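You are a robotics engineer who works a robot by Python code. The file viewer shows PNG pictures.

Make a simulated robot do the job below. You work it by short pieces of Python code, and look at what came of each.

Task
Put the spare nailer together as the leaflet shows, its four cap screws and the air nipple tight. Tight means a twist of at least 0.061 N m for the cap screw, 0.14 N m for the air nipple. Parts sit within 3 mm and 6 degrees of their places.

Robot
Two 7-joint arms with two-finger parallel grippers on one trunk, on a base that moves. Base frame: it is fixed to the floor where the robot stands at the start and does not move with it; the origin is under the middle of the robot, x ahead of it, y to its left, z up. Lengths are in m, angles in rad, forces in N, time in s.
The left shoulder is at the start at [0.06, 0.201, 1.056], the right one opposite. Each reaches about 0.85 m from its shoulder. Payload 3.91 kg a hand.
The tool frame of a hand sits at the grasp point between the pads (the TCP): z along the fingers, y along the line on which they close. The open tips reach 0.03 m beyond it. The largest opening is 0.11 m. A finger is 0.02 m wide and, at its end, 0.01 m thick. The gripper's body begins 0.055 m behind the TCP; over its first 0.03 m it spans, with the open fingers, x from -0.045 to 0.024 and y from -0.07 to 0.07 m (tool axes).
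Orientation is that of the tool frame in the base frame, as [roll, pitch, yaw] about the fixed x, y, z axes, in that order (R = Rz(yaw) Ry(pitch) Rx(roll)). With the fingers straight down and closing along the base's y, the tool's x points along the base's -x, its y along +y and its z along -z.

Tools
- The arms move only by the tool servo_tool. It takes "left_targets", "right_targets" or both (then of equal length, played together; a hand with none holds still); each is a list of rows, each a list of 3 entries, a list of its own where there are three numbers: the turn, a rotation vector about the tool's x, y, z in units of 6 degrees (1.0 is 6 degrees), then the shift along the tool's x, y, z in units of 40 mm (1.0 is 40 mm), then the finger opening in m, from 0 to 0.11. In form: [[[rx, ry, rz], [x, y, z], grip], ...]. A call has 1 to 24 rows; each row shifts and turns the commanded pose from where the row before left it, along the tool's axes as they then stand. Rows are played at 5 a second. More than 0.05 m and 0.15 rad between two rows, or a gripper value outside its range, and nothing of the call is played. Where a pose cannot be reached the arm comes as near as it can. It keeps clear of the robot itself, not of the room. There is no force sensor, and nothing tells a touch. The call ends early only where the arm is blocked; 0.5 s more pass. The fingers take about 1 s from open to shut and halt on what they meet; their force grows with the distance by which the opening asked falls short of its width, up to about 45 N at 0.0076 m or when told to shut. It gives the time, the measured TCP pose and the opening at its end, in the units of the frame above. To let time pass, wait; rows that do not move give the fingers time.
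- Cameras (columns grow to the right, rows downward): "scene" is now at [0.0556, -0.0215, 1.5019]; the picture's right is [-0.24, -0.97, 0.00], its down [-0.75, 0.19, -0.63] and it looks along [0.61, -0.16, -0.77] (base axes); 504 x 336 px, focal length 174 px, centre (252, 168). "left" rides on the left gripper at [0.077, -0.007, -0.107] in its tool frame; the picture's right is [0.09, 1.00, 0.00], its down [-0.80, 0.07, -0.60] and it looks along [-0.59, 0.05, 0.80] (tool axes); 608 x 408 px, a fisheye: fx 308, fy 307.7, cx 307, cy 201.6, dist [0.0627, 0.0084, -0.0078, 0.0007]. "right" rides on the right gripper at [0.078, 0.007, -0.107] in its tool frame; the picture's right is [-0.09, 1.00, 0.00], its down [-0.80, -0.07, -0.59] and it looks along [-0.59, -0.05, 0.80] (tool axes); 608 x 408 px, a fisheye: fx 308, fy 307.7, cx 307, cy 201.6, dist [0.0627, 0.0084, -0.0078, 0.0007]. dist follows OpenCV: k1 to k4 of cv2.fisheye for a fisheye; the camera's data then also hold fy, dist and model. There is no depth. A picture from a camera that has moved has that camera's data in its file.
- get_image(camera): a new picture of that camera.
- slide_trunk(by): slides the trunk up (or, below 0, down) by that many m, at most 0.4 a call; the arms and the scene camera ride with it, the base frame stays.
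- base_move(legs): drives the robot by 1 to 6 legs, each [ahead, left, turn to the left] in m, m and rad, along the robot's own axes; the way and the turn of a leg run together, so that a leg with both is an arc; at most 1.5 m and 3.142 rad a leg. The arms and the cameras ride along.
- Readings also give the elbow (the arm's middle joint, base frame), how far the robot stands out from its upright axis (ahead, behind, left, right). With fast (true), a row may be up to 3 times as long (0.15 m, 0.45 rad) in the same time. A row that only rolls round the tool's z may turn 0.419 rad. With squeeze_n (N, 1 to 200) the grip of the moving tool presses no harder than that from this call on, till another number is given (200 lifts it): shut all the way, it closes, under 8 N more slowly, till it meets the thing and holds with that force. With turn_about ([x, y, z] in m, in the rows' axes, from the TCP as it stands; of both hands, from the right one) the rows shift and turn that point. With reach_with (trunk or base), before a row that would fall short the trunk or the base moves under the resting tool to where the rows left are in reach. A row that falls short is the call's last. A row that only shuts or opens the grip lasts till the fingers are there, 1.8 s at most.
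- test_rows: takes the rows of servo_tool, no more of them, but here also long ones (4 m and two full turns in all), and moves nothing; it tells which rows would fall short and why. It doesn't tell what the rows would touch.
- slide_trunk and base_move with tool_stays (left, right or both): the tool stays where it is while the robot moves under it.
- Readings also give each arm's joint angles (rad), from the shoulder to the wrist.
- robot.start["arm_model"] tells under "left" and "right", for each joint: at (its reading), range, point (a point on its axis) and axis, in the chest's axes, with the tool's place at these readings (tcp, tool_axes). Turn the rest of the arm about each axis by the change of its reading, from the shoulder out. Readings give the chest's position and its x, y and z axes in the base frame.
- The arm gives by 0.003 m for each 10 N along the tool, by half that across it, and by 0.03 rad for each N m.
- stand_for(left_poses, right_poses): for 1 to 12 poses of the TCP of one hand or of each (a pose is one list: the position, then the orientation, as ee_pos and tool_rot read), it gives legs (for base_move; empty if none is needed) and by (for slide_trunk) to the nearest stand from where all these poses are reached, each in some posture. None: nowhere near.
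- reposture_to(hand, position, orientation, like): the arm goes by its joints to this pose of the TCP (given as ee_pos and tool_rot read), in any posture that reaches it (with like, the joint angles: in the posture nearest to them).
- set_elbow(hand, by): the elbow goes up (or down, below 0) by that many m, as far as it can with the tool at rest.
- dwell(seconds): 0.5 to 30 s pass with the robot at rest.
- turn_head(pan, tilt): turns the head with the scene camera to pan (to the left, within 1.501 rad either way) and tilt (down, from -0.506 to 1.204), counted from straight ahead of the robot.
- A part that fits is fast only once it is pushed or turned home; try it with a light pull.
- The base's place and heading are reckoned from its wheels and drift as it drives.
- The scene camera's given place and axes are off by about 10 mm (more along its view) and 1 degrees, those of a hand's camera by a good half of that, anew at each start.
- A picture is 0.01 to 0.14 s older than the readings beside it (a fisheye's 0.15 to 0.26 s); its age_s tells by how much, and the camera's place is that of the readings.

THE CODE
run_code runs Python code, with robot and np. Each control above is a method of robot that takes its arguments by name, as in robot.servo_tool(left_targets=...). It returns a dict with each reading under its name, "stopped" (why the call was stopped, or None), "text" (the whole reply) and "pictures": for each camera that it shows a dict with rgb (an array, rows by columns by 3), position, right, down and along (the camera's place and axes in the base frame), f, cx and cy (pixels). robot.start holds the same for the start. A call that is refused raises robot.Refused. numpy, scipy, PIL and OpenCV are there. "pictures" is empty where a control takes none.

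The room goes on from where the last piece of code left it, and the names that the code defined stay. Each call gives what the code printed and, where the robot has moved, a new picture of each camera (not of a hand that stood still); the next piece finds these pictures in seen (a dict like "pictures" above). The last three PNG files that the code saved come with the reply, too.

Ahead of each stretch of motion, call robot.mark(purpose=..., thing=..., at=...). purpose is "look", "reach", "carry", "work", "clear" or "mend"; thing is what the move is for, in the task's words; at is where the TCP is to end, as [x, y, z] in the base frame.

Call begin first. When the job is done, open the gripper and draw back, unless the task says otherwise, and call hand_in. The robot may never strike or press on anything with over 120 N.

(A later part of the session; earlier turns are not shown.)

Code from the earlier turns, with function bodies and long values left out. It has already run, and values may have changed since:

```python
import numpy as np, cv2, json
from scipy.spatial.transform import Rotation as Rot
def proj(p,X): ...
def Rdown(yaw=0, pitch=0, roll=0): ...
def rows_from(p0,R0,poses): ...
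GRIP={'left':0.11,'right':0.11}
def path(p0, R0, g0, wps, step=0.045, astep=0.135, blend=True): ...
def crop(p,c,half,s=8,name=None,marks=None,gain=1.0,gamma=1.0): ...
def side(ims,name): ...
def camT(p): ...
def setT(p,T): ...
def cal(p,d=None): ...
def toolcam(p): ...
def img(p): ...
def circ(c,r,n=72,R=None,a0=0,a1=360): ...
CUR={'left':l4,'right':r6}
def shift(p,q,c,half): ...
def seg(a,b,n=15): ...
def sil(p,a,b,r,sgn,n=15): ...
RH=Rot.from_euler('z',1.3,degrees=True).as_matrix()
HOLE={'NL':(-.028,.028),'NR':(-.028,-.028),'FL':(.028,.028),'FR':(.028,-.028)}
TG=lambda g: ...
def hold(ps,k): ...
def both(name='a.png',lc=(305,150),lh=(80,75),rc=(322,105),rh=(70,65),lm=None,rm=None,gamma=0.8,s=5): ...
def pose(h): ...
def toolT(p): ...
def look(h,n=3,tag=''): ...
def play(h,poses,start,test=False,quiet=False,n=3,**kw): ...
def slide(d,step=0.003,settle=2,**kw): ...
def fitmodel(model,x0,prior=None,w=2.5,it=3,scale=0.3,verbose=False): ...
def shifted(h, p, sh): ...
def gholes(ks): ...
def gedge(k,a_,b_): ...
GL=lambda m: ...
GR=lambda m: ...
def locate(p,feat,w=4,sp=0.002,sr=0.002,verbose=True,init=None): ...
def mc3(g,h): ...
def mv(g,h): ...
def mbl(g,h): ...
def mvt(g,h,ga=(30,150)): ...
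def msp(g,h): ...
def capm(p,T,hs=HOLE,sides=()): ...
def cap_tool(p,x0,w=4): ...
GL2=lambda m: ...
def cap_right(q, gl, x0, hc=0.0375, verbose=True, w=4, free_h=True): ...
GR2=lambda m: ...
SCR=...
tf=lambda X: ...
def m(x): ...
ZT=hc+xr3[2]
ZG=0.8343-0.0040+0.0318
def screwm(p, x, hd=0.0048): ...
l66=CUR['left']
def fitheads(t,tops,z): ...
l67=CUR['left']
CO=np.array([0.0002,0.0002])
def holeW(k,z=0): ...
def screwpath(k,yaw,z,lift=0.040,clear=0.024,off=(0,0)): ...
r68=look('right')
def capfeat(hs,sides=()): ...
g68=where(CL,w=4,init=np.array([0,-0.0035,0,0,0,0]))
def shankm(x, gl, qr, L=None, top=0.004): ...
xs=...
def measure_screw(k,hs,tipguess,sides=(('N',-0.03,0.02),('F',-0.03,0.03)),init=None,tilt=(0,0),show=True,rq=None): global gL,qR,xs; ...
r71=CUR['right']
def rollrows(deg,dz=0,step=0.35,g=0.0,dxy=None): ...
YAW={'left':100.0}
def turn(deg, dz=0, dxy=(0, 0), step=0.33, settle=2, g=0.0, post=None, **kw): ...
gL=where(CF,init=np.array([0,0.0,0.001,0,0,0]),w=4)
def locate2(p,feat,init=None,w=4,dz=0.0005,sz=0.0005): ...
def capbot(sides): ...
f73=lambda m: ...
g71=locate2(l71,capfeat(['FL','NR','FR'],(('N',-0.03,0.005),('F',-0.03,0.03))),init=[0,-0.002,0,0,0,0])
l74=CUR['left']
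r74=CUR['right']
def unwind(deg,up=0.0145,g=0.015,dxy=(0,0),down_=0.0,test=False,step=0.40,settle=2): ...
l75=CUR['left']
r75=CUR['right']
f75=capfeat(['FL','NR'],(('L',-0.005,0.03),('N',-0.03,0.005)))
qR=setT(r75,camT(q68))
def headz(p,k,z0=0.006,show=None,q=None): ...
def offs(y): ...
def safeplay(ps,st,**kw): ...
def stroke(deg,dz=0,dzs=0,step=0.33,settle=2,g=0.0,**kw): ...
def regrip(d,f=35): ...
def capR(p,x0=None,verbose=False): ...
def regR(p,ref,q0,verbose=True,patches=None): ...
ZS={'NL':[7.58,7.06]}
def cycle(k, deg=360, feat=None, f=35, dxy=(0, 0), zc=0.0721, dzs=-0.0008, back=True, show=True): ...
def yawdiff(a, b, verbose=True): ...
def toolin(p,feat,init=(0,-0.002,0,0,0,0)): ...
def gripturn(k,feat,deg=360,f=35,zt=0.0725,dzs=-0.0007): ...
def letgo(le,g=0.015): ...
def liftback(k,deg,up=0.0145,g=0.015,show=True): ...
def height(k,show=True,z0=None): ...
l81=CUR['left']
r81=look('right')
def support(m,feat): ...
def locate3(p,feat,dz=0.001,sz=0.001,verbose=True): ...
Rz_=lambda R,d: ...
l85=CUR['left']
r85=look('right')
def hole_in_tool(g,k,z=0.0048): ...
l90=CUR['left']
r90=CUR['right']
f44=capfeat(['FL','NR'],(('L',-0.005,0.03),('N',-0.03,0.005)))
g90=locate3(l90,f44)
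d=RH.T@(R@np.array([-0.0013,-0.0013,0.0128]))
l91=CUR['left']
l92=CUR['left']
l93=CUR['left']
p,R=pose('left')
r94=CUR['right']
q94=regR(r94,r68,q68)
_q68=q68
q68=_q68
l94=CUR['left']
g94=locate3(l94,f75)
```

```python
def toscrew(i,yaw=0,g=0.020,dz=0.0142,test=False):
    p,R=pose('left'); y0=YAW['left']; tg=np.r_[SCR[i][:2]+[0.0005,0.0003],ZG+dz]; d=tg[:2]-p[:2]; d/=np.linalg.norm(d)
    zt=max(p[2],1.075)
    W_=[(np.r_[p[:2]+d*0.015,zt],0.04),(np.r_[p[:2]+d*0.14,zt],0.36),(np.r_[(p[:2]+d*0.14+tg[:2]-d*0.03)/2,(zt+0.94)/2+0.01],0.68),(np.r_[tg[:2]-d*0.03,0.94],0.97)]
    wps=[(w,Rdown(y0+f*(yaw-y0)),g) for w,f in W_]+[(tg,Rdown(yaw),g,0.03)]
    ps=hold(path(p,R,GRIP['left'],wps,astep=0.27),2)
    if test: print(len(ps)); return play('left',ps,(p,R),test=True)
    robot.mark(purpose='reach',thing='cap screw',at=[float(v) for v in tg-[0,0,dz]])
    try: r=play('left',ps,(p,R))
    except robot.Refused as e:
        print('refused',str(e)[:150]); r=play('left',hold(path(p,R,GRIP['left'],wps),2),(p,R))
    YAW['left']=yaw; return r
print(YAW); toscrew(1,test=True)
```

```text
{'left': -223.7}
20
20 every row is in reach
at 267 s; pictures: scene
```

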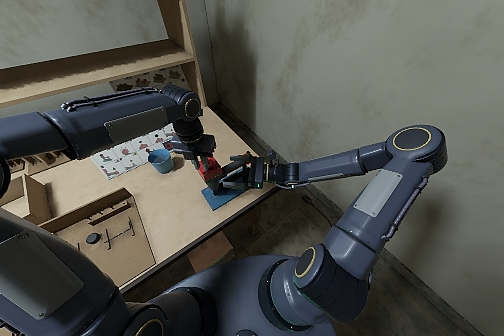

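```python
r=toscrew(1)
l95=CUR['left']; c=cal(l95)
def screws_in_tool(p,idx,show=True):
    t=toolcam(p); c=cal(p); Tt=toolT(p); I=img(p).mean(2)
    X0=np.array([(np.linalg.inv(Tt)@np.r_[SCR[i],1])[:3] for i in idx])
    def m(x):
        o=[]
        for X in X0:
            cc=X+x[:3]; o+=screwm(t,np.r_[cc,0.0039]); b=cc+[0,0,0.0178]
            o+=[(t,sil(t,cc+[0,0,0.013],b-[0,0,0.002],0.0022,s_,4),dict(ctr=cc+[0,0,0.014],sign=1)) for s_ in (1,-1)]
            v=t['position']-b; a=np.degrees(np.arctan2(v[1],v[0])); o.append((t,circ(b,0.0026,7,a0=a-50,a1=a+50),dict(ctr=b,sign=1)))
        return o
    x=fitmodel(m,np.zeros(3),lambda x:np.r_[x[:2]/0.004,x[2]/0.001],w=5,it=4)
    print('shift',np.round(x*1e3,2),'first screw top in tool',np.round((X0[0]+x)*1e3,2))
    if show: crop(p,(370,165),(105,35),8,'a.png',gamma=0.5,marks=[(proj(t,X),(0,255,0)) for _,X,o in m(x)])
    return X0[0]+x
s=screws_in_tool(l95,[1,2,3])
print('check on earlier picture'); screws_in_tool(l66,[0,1,2,3],False)
```

```text
refused row 2 steps farther than a row can; nothing moved
t=274.7 left [ 0.7751 -0.0645  0.8747] gap 0.0198 err mm [-0.8 -1.4 -1.6] deg [-0.28  0.04 -0.23] q [0.187, 0.73, -0.454, 1.401, 0.0, 0.887, -0.133] 
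shift [ 0.53  0.02 -1.79] first screw top in tool [ 0.55  0.7  39.25]
check on earlier picture
shift [ 0.15 -0.23 -0.  ] first screw top in tool [ 0.22  0.09 26.59]
at 275 s; pictures: scene, left, a.png
```

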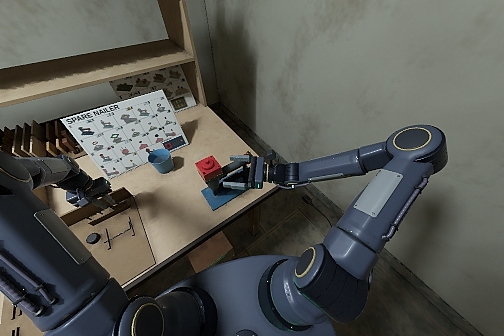

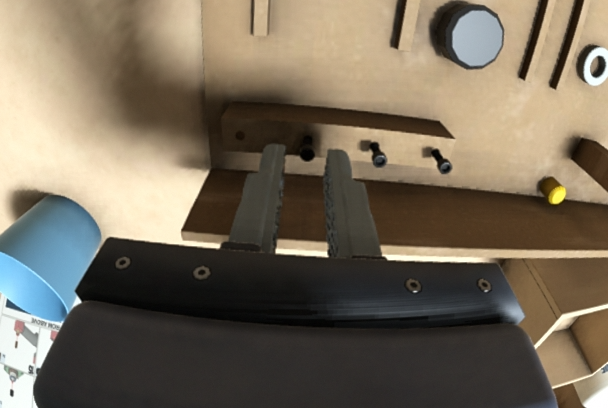

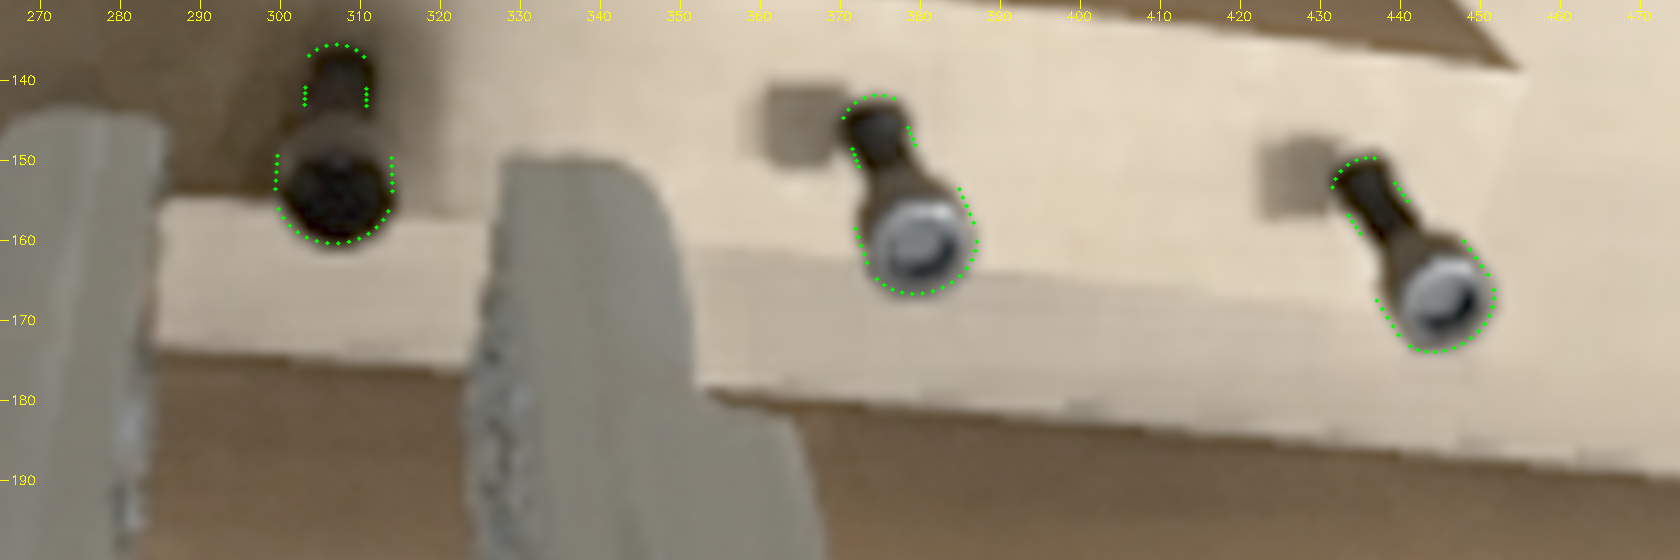

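```python
def gripscrew(s,f=35):
    p,R=pose('left'); d=R@(s-np.array([0.0002,0.0001,0.0267])); g=0.016
    ps=[(p+d*[1,1,0.3],R,g),(p+d*[1,1,0.75],R,g),(p+d,R,g),(p+d,R,g),(p+d,R,0.0),(p+d,R,0.0)]
    return play('left',ps,(p,R),squeeze_n=f)
r=gripscrew(s); l96=CUR['left']
screws_in_tool(l96,[2,3]); 
side([crop(l67,(305,160),22,12,gamma=0.45),crop(l96,(305,160),22,12,gamma=0.45)],'a.png')
_ZT=ZT
ps,st=screwpath('FR',136.3,1.083,off=(0,0.003)); rows=rows_from(st[0],st[1],ps); print(len(rows),robot.test_rows(left_targets=rows[:24])['text'])
```

```text
t=276.4 left [ 0.774  -0.0625  0.8627] gap 0.0068 err mm [-1.5  0.  -1. ] deg [-0.17  0.25 -0.23] q [0.199, 0.752, -0.45, 1.403, 0.003, 0.864, -0.136] 
shift [ 1.38  0.75 -2.42] first screw top in tool [ 0.83 40.11 26.33]
26 every row is in reach
at 276 s; pictures: scene, left, a.png
```

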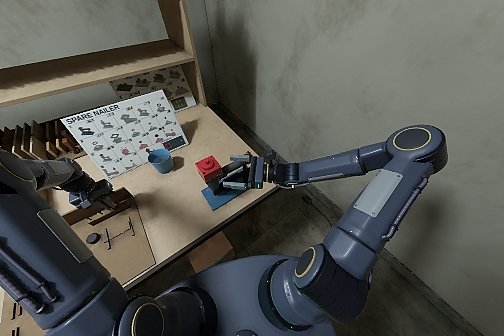

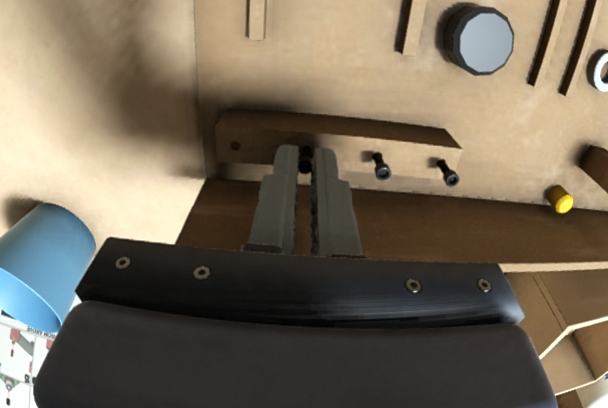

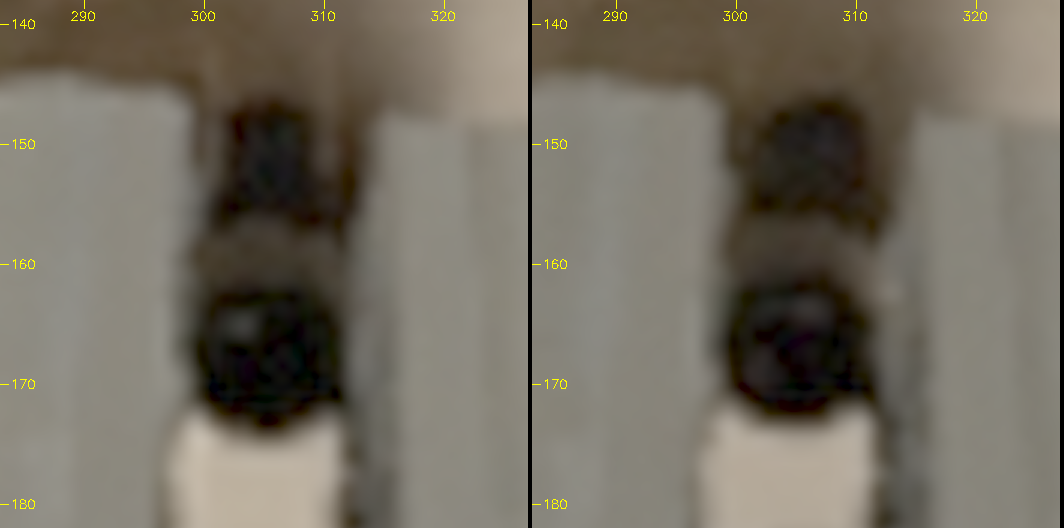

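```python
robot.mark(purpose='carry',thing='cap screw',at=[float(v) for v in holeW('FR',0.034)])
r=play('left',ps,st); YAW['left']=136.3
l97=CUR['left']; r97=look('right')
q97=regR(r97,r68,q68)
both('a.png',lc=(305,170),lh=(90,70),rc=(360,60),rh=(55,58),s=5,lm=[(proj(cal(l97),circ(holeW(k),0.0028,16)),(0,255,0)) for k in HOLE])
```

```text
t=282.7 left [ 0.6345 -0.4701  1.0826] gap 0.0068 err mm [-0.1 -1.3 -0.4] deg [ 0.07  0.07 -0.21] q [-0.993, 0.923, -0.998, 1.168, 0.396, 1.45, 2.899] 
  reg deg [ 0.002  0.    -0.004] res [0.02 0.03 0.02 0.02 0.03 0.22 0.05 0.06 0.1  0.01]
at 283 s; pictures: scene, left, a.png
```

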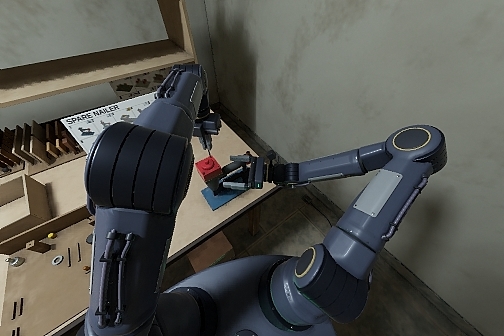

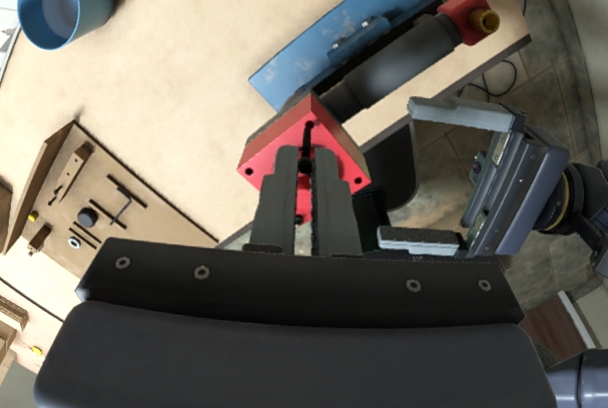

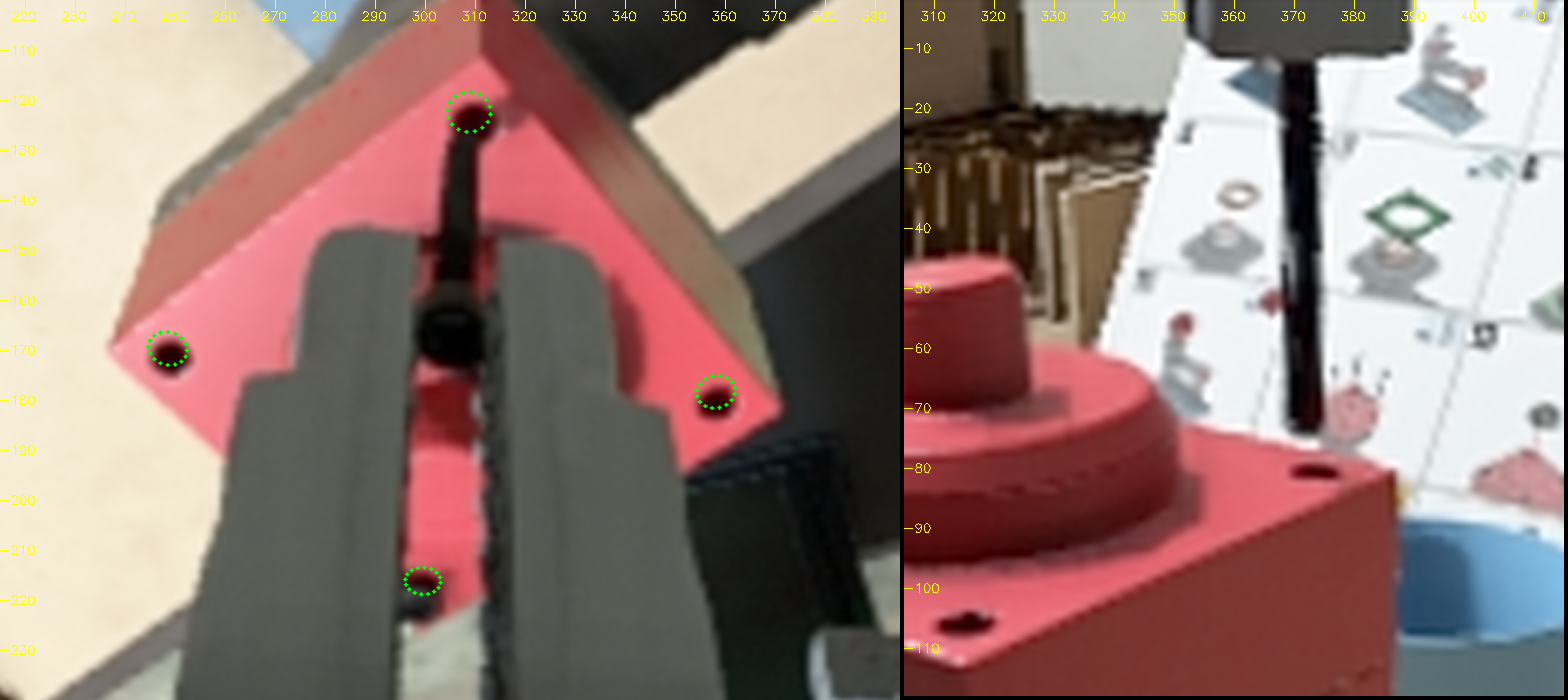

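```python
def locRc(p,q,feat):
    q=setT(p,camT(q)); piv=np.array([0,0,ZT])
    def mv(x):
        Rm=Rot.from_rotvec([0,0,x[3]]).as_matrix(); T=camT(q).copy(); T[:3,3]=piv+Rm@(T[:3,3]-piv)+x[:3]; T[:3,:3]=Rm@T[:3,:3]; return setT(q,T)
    x=fitmodel(lambda x:[(m,X,o) for m in [mv(x)] for X,o in feat(m)],np.zeros(4),lambda x:np.r_[x[:2]/0.0007,x[2]/0.0002,x[3]/0.006],w=2.5,it=3)
    print('  cap offset by right camera mm',np.round(-x[:3]*1e3,2),'deg %.2f'%np.degrees(-x[3])); return mv(x)
def tipfit(k,featL,featR,tipguess=(0,0,0.074),tilt=(0,0),show=True):
    global gL,qR,xs
    qR=locRc(CUR['right'],regR(CUR['right'],r68,q68,verbose=False),featR); gL=locate3(CUR['left'],featL,dz=0)
    Tt=TG(gL); x0=np.r_[(Tt@np.r_[tipguess,1])[:3],tilt,0.0022]
    xs=fitmodel(lambda x:shankm(x,gL,qR),x0,lambda x:np.r_[(x[:3]-x0[:3])/0.002,(x[3:5]-x0[3:5])/0.03,(x[5]-0.0022)/0.0002],w=3.5,it=4,verbose=True)
    e=(np.array(HOLE[k])+CO-xs[:2]); tt=(np.linalg.inv(Tt)@np.r_[xs[:3],1])[:3]
    print('tip',np.round(xs[:3]*1e3,2),'above cap %.2f'%((xs[2]-ZT)*1e3),'tilt deg',np.round(np.degrees(xs[3:5]),2),'need mm',np.round(e*1e3,2),'tip in tool',np.round(tt*1e3,2))
    if show:
        M=shankm(xs,gL,qR); hl=proj(gL,[*(np.array(HOLE[k])+CO),ZT]); hr=proj(qR,[*(np.array(HOLE[k])+CO),ZT+0.02])
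        side([crop(CUR['left'],proj(gL,[0,0,ZT])*0.6+hl*0.4,(80,75),5,gamma=0.8,marks=[(proj(gL,X),(0,255,0)) for X,o in featL(gL)]+[(proj(gL,X),(0,255,255)) for p_,X,o in M if p_ is gL]),
              crop(CUR['right'],hr,(45,45),8,gamma=0.7,marks=[(proj(qR,X),(0,255,255)) for p_,X,o in M if p_ is qR]+[(proj(qR,X),(0,255,0)) for X,o in featR(qR)])],'a.png')
    return e,tt
fFR=capfeat(['FL','NR'],(('F',-0.03,0.0),('F',0.015,0.033),('R',0.0,0.03),('R',-0.033,-0.015)))
fR=capfeat(['NR','FR'],[('F',-0.033,-0.018),('R',-0.03,0.03),('N',-0.03,0.02)])
e,tt=tipfit('FR',fFR,fR,(0,0.001,0.074))
```

```text
cap offset by right camera mm [-0.83 -0.9   0.22] deg -0.05
tool [ 29.92 -26.72 120.24] cmd [ 28.27 -24.8  120.27] meas [ 28.1 -26.1 119.9] yaw 135.02 support 5.7/6
  curves (n, mean px): [(20, 0.16), (20, 0.21), (5, -0.02), (14, -0.11), (14, -0.1)]
tip [ 28.47 -26.56  44.14] above cap 4.76 tilt deg [0.58 0.58] need mm [-0.27 -1.24] tip in tool [-1.03  0.97 76.1 ]
at 283 s; pictures: a.png
```

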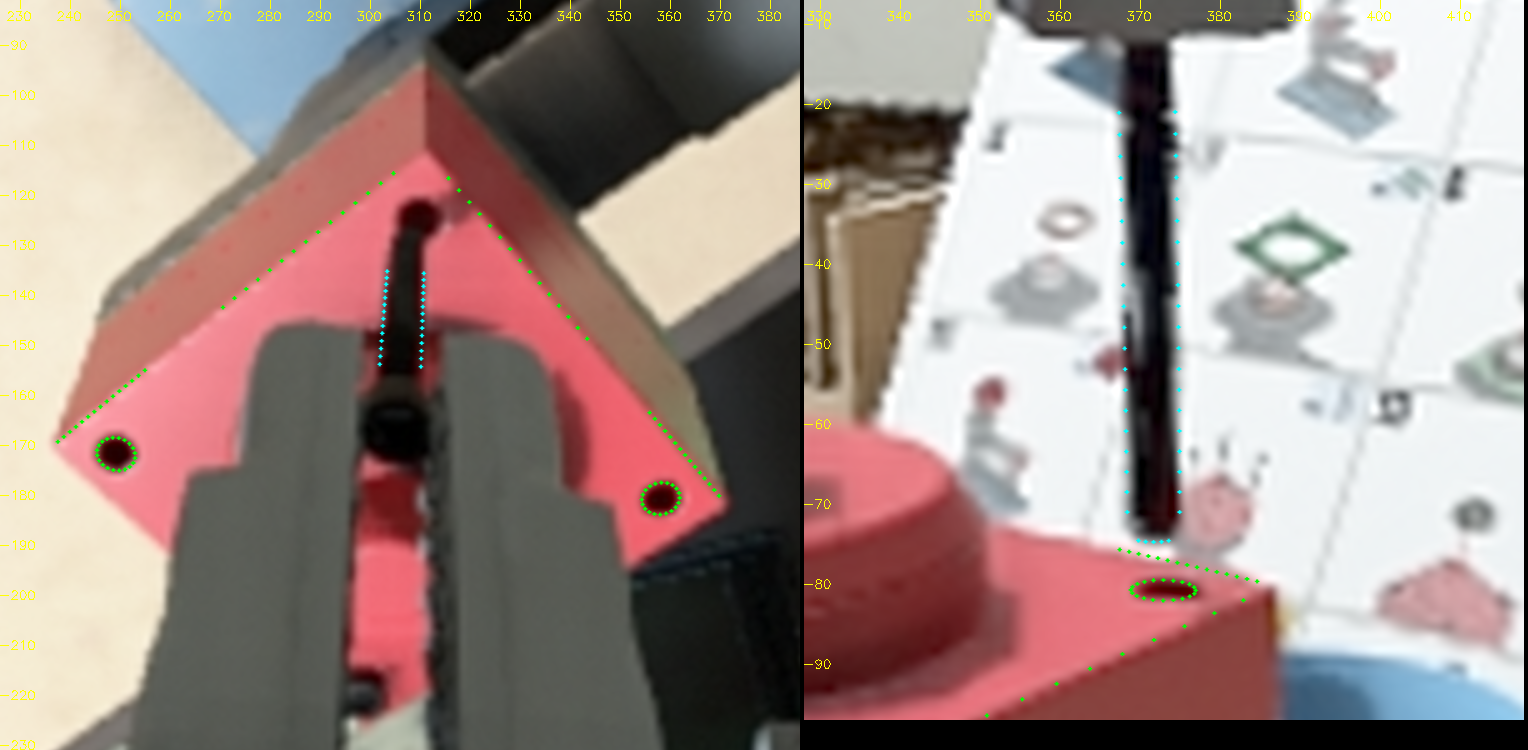

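```python
r=slide((-0.0003,-0.0012,-0.0080),step=0.0025)
l98=CUR['left']; r98=CUR['right']
gL=locate3(l98,fFR,dz=0); print(hole_in_tool(gL,'FR',0))
print('head shift in grip',shift(l97,l98,(305,163),9),'fingers in right picture',shift(r97,shifted(r98,0,-10) if False else r97,(372,10),8))
both('a.png',lc=(305,145),lh=(45,50),rc=(365,55),rh=(45,50),s=8)
```

```text
t=284.2 left [ 0.6335 -0.4718  1.0741] gap 0.0068 err mm [-0.9 -1.8 -0.9] deg [ 0.06  0.19 -0.22] q [-0.993, 0.932, -0.995, 1.183, 0.401, 1.431, 2.899] 
tool [ 29.24 -28.08 112.45] cmd [ 27.97 -26.   112.27] meas [ 27.  -27.8 111.3] yaw 135.04 support 5.9/6
(array([-0.0008,  0.0006,  0.0731]), array([306.8409, 130.4605]))
head shift in grip [ 0.0475 -0.1788] fingers in right picture [0. 0.]
at 284 s; pictures: scene, left, a.png
```

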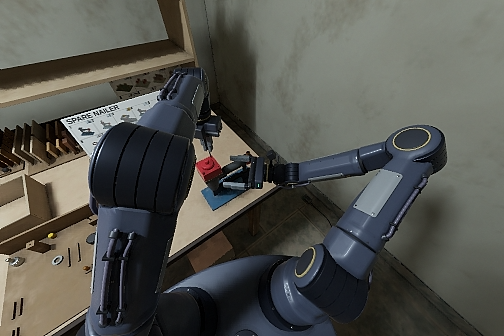

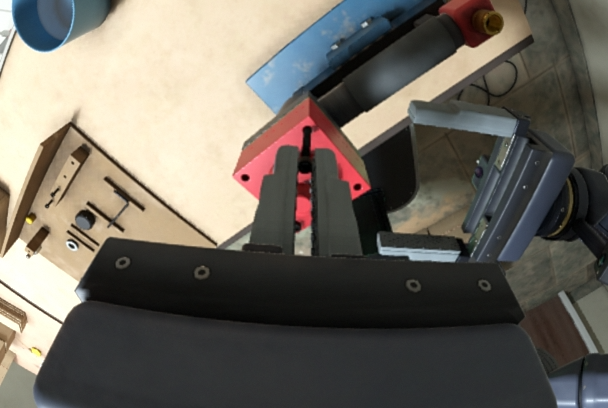

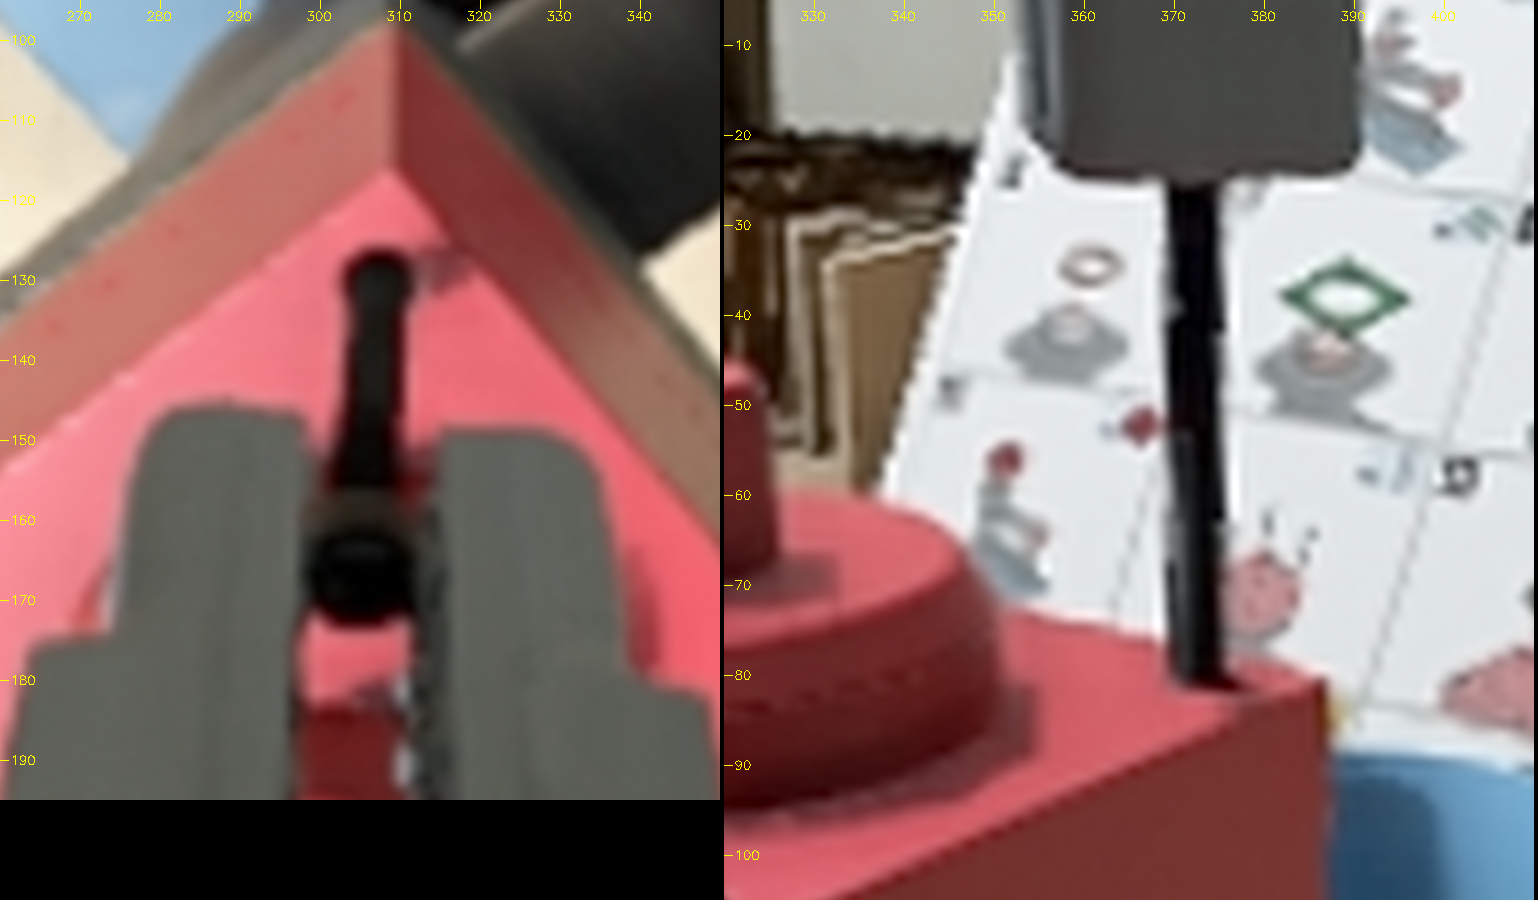

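```python
def fingz(pr,T,gap,z0=None,q=None,verbose=True):
    q=setT(pr,camT(q or regR(pr,r68,q68,verbose=False)))
    yy=T[:3,1]; xx=T[:3,0]; s_=np.sign((q['position']-T[:3,3])@yy)
    def m(x):
        c=T[:3,3]+T[:3,2]*0.032+yy*s_*(gap/2+0.008); c[2]=x[0]
        return [(q,seg(c-xx*0.006,c+xx*0.006,12),dict(ctr=c+[0,0,0.005]))]
    x=fitmodel(m,[z0 if z0 else T[2,3]-0.033],w=4,it=3)
    if verbose: print('fingertips above cap %.2f mm (tool z - that = %.2f)'%((x[0]-ZT)*1e3,(T[2,3]-x[0])*1e3))
    return x[0]-ZT,[(proj(q,X),(0,255,0)) for _,X,o in m(x)]
fingz(r97,TG(locate3(l97,fFR,dz=0)),0.0068); fingz(r98,TG(gL),0.0068)
for l_,r_,gp in ((l74,r74,0.0068),(l75,r75,0.0146),(l85,r85,0.0128),(l81,r81,0.015)): fingz(r_,TG(locate3(l_,f75,verbose=False)),gp)
r=slide((0,0,-0.0355),step=0.006)
l99=CUR['left']; r99=CUR['right']
gL=locate3(l99,fFR,dz=0); print(hole_in_tool(gL,'FR',0)); z,mk=fingz(r99,TG(gL),0.0068)
print('head shift in grip',shift(l97,l99,(305,166),7))
both('a.png',lc=(305,165),lh=(45,50),rc=(365,65),rh=(45,40),s=8,rm=mk)
```

```text
tool [ 29.92 -26.72 120.24] cmd [ 28.27 -24.8  120.27] meas [ 28.1 -26.1 119.9] yaw 135.02 support 5.7/6
fingertips above cap 47.97 mm (tool z - that = 32.88)
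fingertips above cap 39.92 mm (tool z - that = 33.15)
fingertips above cap -0.24 mm (tool z - that = 33.21)
fingertips above cap 12.95 mm (tool z - that = 34.06)
fingertips above cap 2.31 mm (tool z - that = 33.94)
fingertips above cap -0.03 mm (tool z - that = 33.88)
t=286.3 left [ 0.6338 -0.4714  1.0391] gap 0.0068 err mm [-0.6 -1.3 -0.4] deg [-0.05  0.15 -0.28] q [-0.984, 0.96, -0.974, 1.257, 0.421, 1.335, 2.88] 
tool [ 29.15 -28.35  76.54] cmd [ 27.97 -26.    76.77] meas [ 27.3 -27.3  76.3] yaw 134.91 support 4.3/6
(array([-0.001 ,  0.0003,  0.0372]), array([305.6003, 158.4982]))
fingertips above cap 4.03 mm (tool z - that = 33.12)
head shift in grip [ 0.0171 -0.5452]
at 286 s; pictures: scene, left, a.png
```

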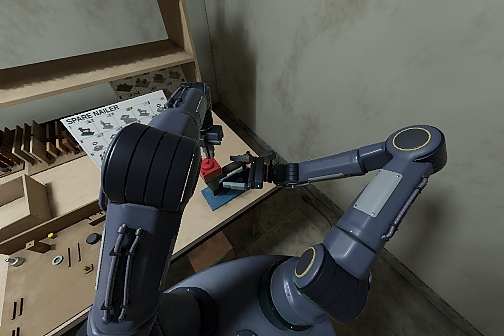

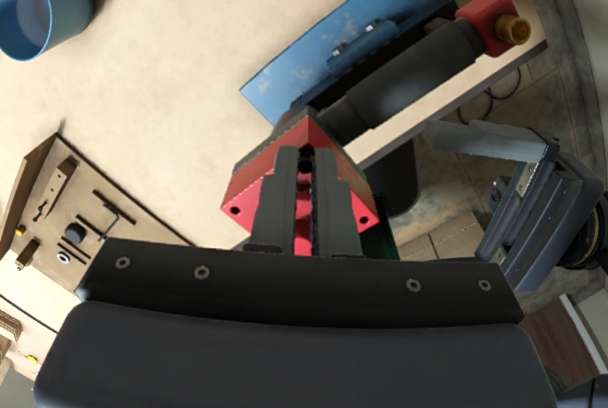

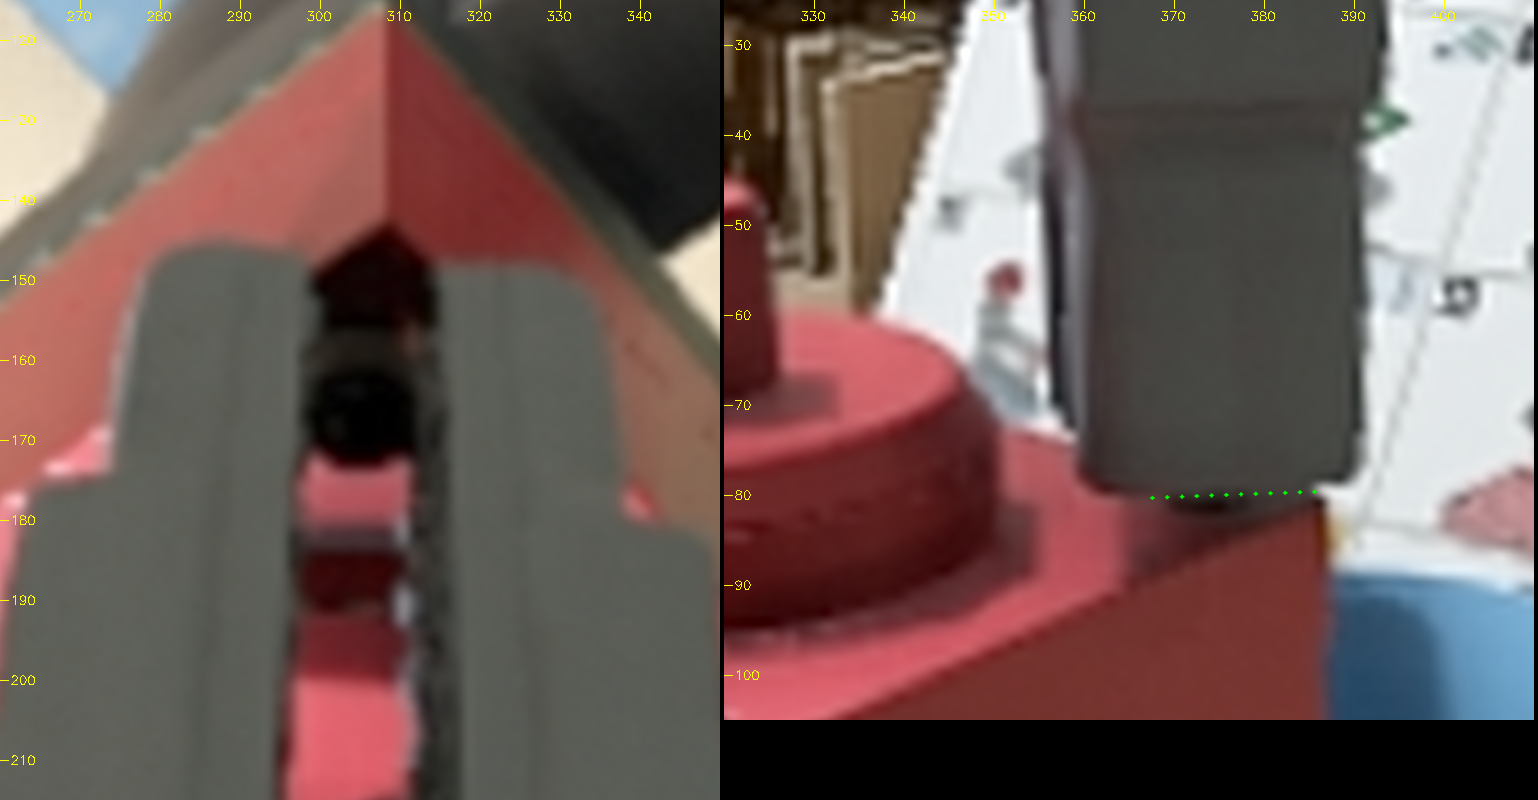

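```python
fingz(r68,TG(g68),0.0068); fingz(r71,TG(g71),0.0068)
OX=np.array([-1.2,-1.2,-0.9,-0.5,-0.6,-1.2,-1.2])*1e-3; OY=np.array([0.8,0.9,0.6,1.5,2.3,2.2,2.2])*1e-3
print(robot.test_rows(left_targets=rollrows(360))['text'])
robot.mark(purpose='work',thing='cap screw',at=[float(v) for v in holeW('FR',0.033)])
r=stroke(360,dz=-0.0027,dzs=0.0,step=0.36)
l100=CUR['left']; r100=CUR['right']
gL=locate3(l100,fFR,dz=0); print(hole_in_tool(gL,'FR',0)); z,mk=fingz(r100,TG(gL),0.0068)
both('a.png',lc=(305,165),lh=(45,50),rc=(365,65),rh=(45,40),s=8,rm=mk)
```

```text
fingertips above cap 52.48 mm (tool z - that = 32.84)
fingertips above cap 1.01 mm (tool z - that = 33.54)
every row is in reach
t=290.8 left [ 0.6336 -0.4726  1.0366] gap 0.0068 err mm [-0.8 -1.2 -0.2] deg [ 0.04  0.15 -0.02] q [-0.257, 0.796, 0.41, 1.255, -0.59, 1.388, -2.756] 
tool [ 29.03 -29.56  74.46] cmd [ 27.97 -27.3   74.07] meas [ 27.1 -28.5  73.8] yaw 134.99 support 4.3/6
(array([-0.0018, -0.0007,  0.0351]), array([303.5952, 161.4965]))
fingertips above cap 2.01 mm (tool z - that = 33.06)
at 291 s; pictures: scene, a.png
```

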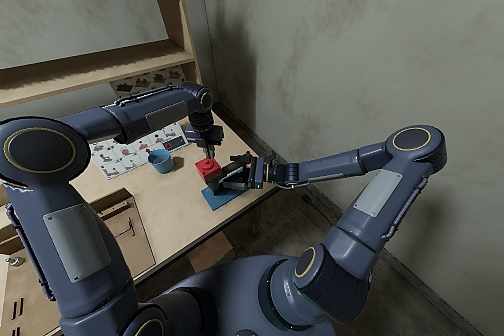

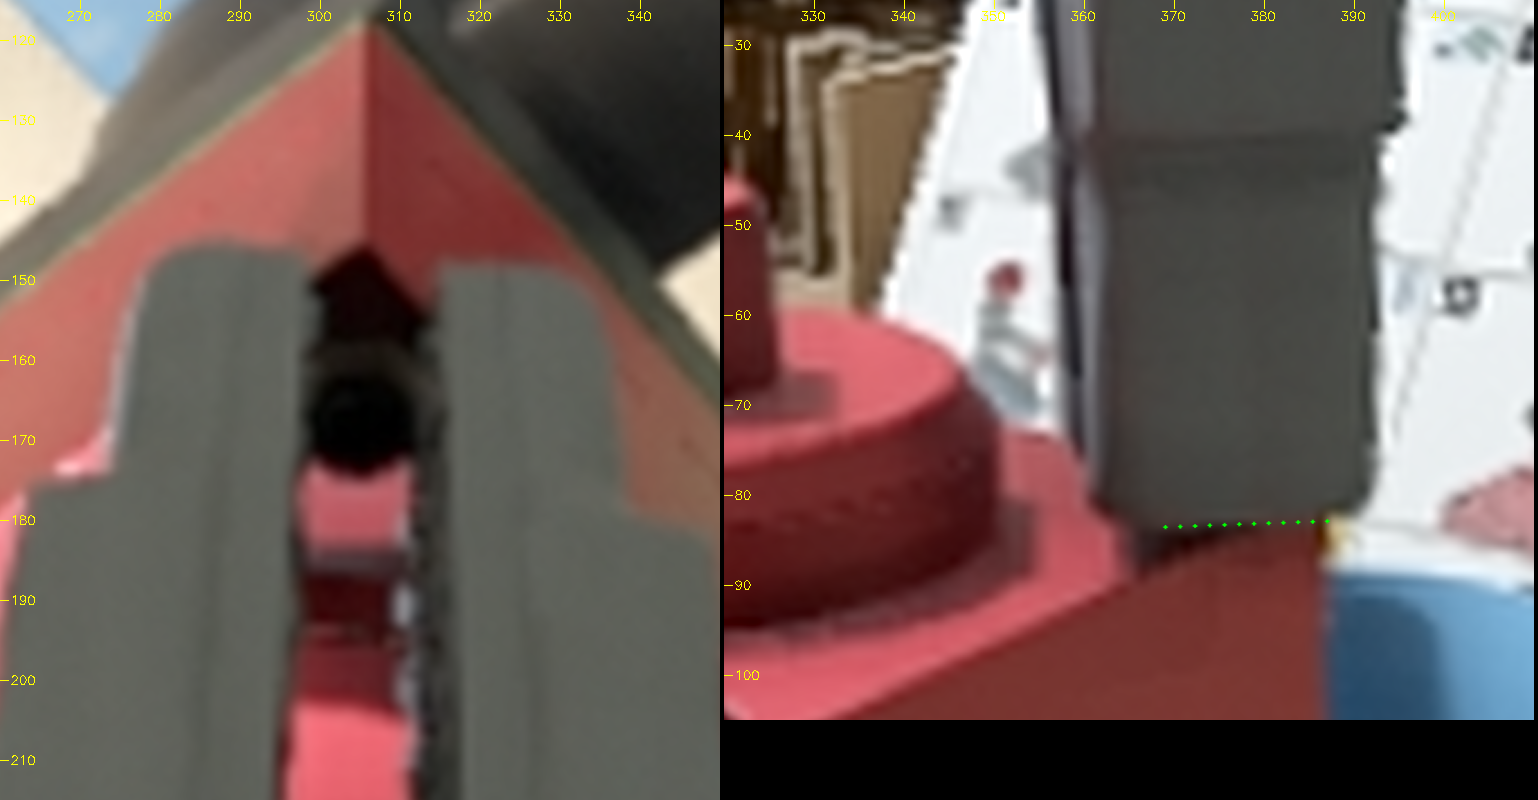

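```python
ZS['FR']=[]
def height(k,show=True,z0=None):
    q=regR(CUR['right'],r68,q68,verbose=False); z0=z0 or (ZS[k][-1]/1e3-0.0005 if ZS[k] else 0.008)
    z,mk=headz(CUR['right'],k,z0,q=q); ZS[k].append(round(float(z)*1e3,2)); print(ZS[k])
    if show:
        c=proj(q,[*(np.array(HOLE[k])+CO),ZT+0.004])
        side([crop(CUR['right'],c,(16,16),18,gamma=0.6,marks=mk),crop(CUR['left'],(305,152),18,16,gamma=0.45)],'a.png')
liftback('FR',360,up=0.0125)
gL=locate3(CUR['left'],fFR,dz=0); print(hole_in_tool(gL,'FR',0.008)); z,mk=fingz(CUR['right'],TG(gL),0.0148)
```

```text
t=295.9 left [ 0.6345 -0.4699  1.0488] gap 0.0147 err mm [ 0.1  0.2 -0.5] deg [-0.08  0.28 -0.13] q [-0.976, 0.939, -0.956, 1.237, 0.396, 1.358, 2.897] 
FR head top above cap 7.22 mm, side 0.68
[7.22]
tool [ 29.42 -28.26  85.67] cmd [ 27.97 -26.    86.57] meas [ 28.1 -25.8  86.1] yaw 134.86 support 3.9/6
(array([-0.0011,  0.0004,  0.0383]), array([305.8422, 157.6233]))
fingertips above cap 12.81 mm (tool z - that = 33.48)
at 296 s; pictures: scene, left, a.png
```

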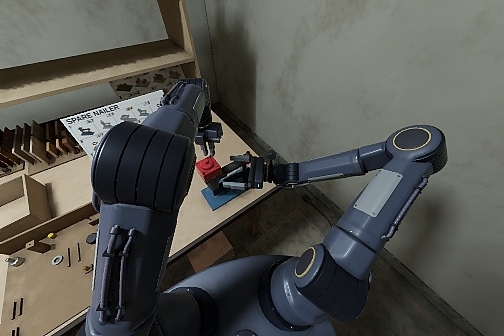

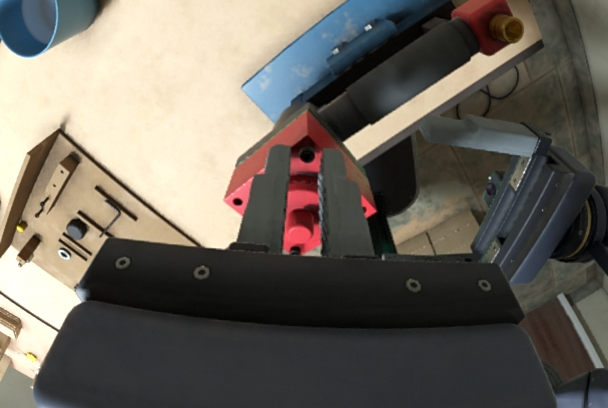

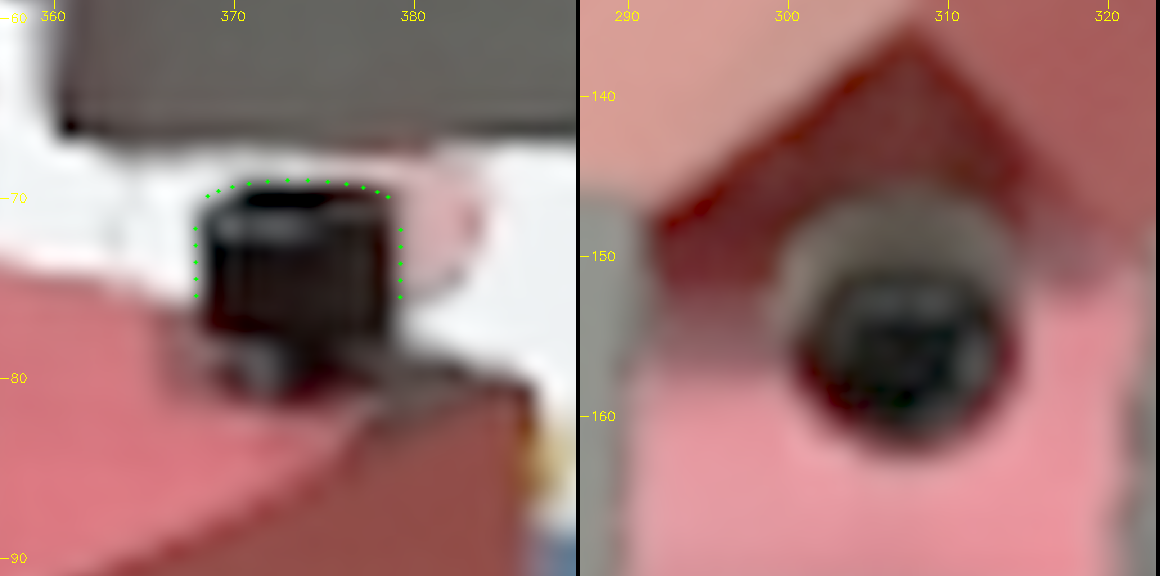

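```python
def head_in_tool(p,z,x0=(0,0)):
    t=toolcam(p)
    def m(x):
        c=np.r_[x[:2],z]; v=t['position']-c; a=np.degrees(np.arctan2(v[1],v[0]))
        return [(t,circ(c,0.0038,20,a0=a+80,a1=a+280),dict(ctr=c,sign=1,ch=[1,0,0],thr=2))]
    x=fitmodel(m,np.array(x0,float),lambda x:(x-x0)/0.002,w=3.5,it=3)
    return x,[(proj(t,X),(0,255,0)) for _,X,o in m(x)]
def aim(k,feat,fz=None):
    g=locate3(CUR['left'],feat,dz=0,verbose=False); T=TG(g)
    fz=fz if fz is not None else fingz(CUR['right'],T,CUR['left']['gap'],verbose=False)[0]
    hz=ZS[k][-1]/1e3; zt=0.0328+fz-hz; h0=hole_in_tool(g,k,hz)[0]
    x,mk=head_in_tool(CUR['left'],zt,h0[:2]+[(0.0-0.0),0])
    print('  fingertips %.1f mm up; head in tool'%(fz*1e3),np.round(x*1e3,2),'(by hole',np.round(h0[:2]*1e3,2),') tool z %.1f'%(T[2,3]*1e3))
    return x,fz,mk
def cyc(k,feat,deg=360,f=35,back=None,ft=0.0016,fz=None):
    x,fz,mk=aim(k,feat,fz); p,R=pose('left'); x=np.clip(x,-0.003,0.003)
    d=RH.T@(R@np.r_[x*0.85,fz-ft])
    robot.mark(purpose='work',thing='cap screw',at=[float(v) for v in holeW(k,0.034)])
    r0=regrip(d,f); r1=stroke(deg,step=0.38); le=CUR['left']
    print('  gap',r0['left_finger_gap'],'->',r1['left_finger_gap'])
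    if back==0: return le
    liftback(k,back or deg,up=0.0142-ft); return le
x,fz,mk=aim('FR',fFR); crop(CUR['left'],(305,155),18,16,'b.png',gamma=0.5,marks=mk)
le=cyc('FR',fFR); le=cyc('FR',fFR); x,fz,mk=aim('FR',fFR)
```

```text
fingertips 12.8 mm up; head in tool [-0.47  1.15] (by hole [-1.11  0.38] ) tool z 85.7
  fingertips 12.8 mm up; head in tool [-0.47  1.15] (by hole [-1.11  0.38] ) tool z 85.7
t=297.9 left [ 0.6329 -0.4708  1.0379] gap 0.0066 err mm [-0.5 -0.3 -0.2] deg [-0.27  0.33  0.09] q [-0.976, 0.948, -0.949, 1.26, 0.403, 1.328, 2.897] 
t=302.0 left [ 0.6335 -0.4719  1.0373] gap 0.0065 err mm [ 0.  -0.1 -0.8] deg [-0.2  -0.26 -0.32] q [-0.239, 0.794, 0.443, 1.262, -0.614, 1.389, -2.745] 
  gap 0.0066 -> 0.0065
t=307.0 left [ 0.6328 -0.4707  1.0505] gap 0.0146 err mm [-0.6 -0.2 -0.2] deg [-0.11  0.16  0.05] q [-0.97, 0.923, -0.925, 1.239, 0.367, 1.351, 2.92] 
FR head top above cap 6.67 mm, side 0.69
[7.22, 6.67]
  fingertips 15.6 mm up; head in tool [-0.04  0.57] (by hole [-0.31 -0.33] ) tool z 87.5
t=309.1 left [ 0.6327 -0.4716  1.0365] gap 0.0067 err mm [-0.3 -0.8 -0.2] deg [-0.03  0.21 -0.24] q [-0.965, 0.935, -0.918, 1.265, 0.372, 1.316, 2.909] 
t=313.2 left [ 0.6332 -0.4726  1.0369] gap 0.0066 err mm [ 0.1 -0.4  0.2] deg [-0.17  0.04 -0.42] q [-0.222, 0.801, 0.473, 1.262, -0.632, 1.398, -2.737] 
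  gap 0.0067 -> 0.0066
t=318.2 left [ 0.6331 -0.4713  1.0484] gap 0.0148 err mm [ 0.1 -0.4 -0.9] deg [-0.04  0.09 -0.08] q [-0.96, 0.918, -0.902, 1.239, 0.347, 1.344, 2.93] 
FR head top above cap 5.87 mm, side 0.72
[7.22, 6.67, 5.87]
  fingertips 13.7 mm up; head in tool [0.09 0.05] (by hole [-0.4  -0.85] ) tool z 85.7
at 318 s; pictures: scene, b.png, a.png
```

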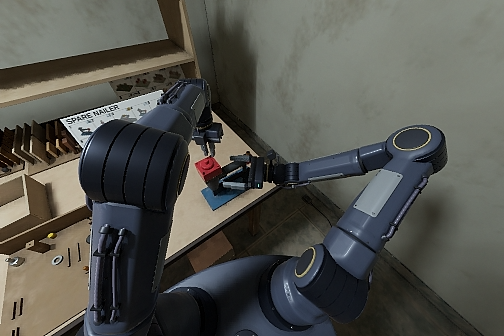

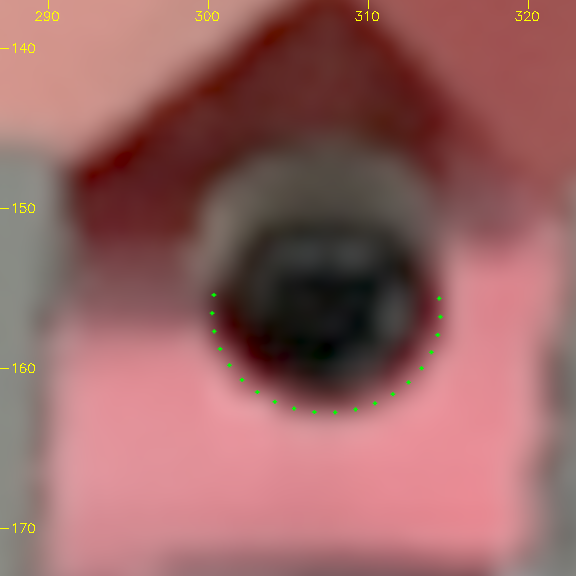

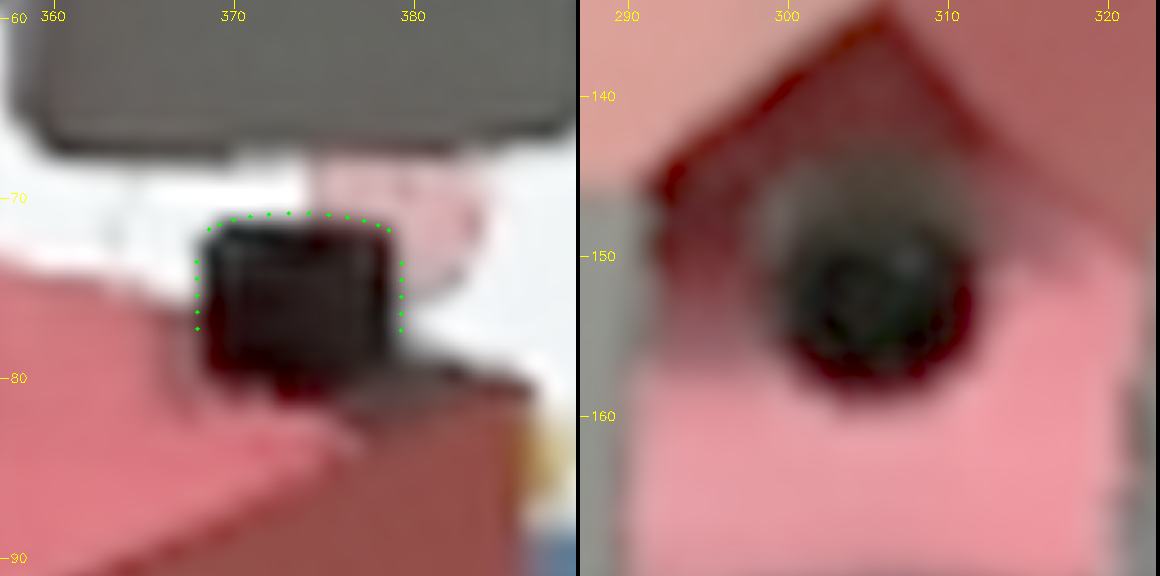

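```python
for i in range(2):
    le=cyc('FR',fFR,f=45,back=0,ft=0.0014); letgo(le); liftback('FR',360,up=0.0128)
```

```text
fingertips 13.7 mm up; head in tool [0.09 0.05] (by hole [-0.4  -0.85] ) tool z 85.7
t=320.1 left [ 0.6329 -0.4718  1.0358] gap 0.0068 err mm [-0.1 -0.9 -1.1] deg [-0.02  0.15 -0.32] q [-0.955, 0.93, -0.894, 1.26, 0.353, 1.312, 2.922] 
t=324.2 left [ 0.6337 -0.4723  1.0355] gap 0.0068 err mm [ 0.6 -0.1 -1.5] deg [-0.06  0.05 -0.55] q [-0.216, 0.806, 0.483, 1.265, -0.641, 1.398, -2.733] 
  gap 0.0068 -> 0.0068
  move mm [-0.51 -0.19  2.96] rot deg [-0.052  0.276  0.236] n 101 med 0.25 => twist -0.137 N m
t=329.7 left [ 0.6325 -0.4725  1.0497] gap 0.0148 err mm [-0.6 -1.5 -0.1] deg [-0.07  0.16 -0.1 ] q [-0.951, 0.909, -0.88, 1.236, 0.33, 1.344, 2.943] 
FR head top above cap 5.08 mm, side 0.77
[7.22, 6.67, 5.87, 5.08]
  fingertips 15.1 mm up; head in tool [-0.87 -0.66] (by hole [-1.14 -1.51] ) tool z 86.8
t=331.4 left [ 0.6324 -0.471   1.0367] gap 0.0066 err mm [-0.6 -1.   0.6] deg [ 0.14  0.27 -0.32] q [-0.946, 0.922, -0.873, 1.262, 0.333, 1.309, 2.934] 
t=335.5 left [ 0.6337 -0.4711  1.0352] gap 0.0066 err mm [ 0.7  0.2 -0.9] deg [-0.09 -0.37 -0.29] q [-0.199, 0.81, 0.517, 1.269, -0.667, 1.403, -2.714] 
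  gap 0.0066 -> 0.0066
  move mm [-0.93  0.22  0.69] rot deg [-0.174  0.567 -0.424] n 97 med 0.1 => twist 0.246 N m
t=340.8 left [ 0.6335 -0.4693  1.0484] gap 0.0144 err mm [ 0.6  0.7 -0.5] deg [ 0.06  0.14 -0.05] q [-0.937, 0.894, -0.845, 1.243, 0.297, 1.333, 2.962] 
FR head top above cap 4.35 mm, side 0.80
[7.22, 6.67, 5.87, 5.08, 4.35]
at 341 s; pictures: scene, a.png
```

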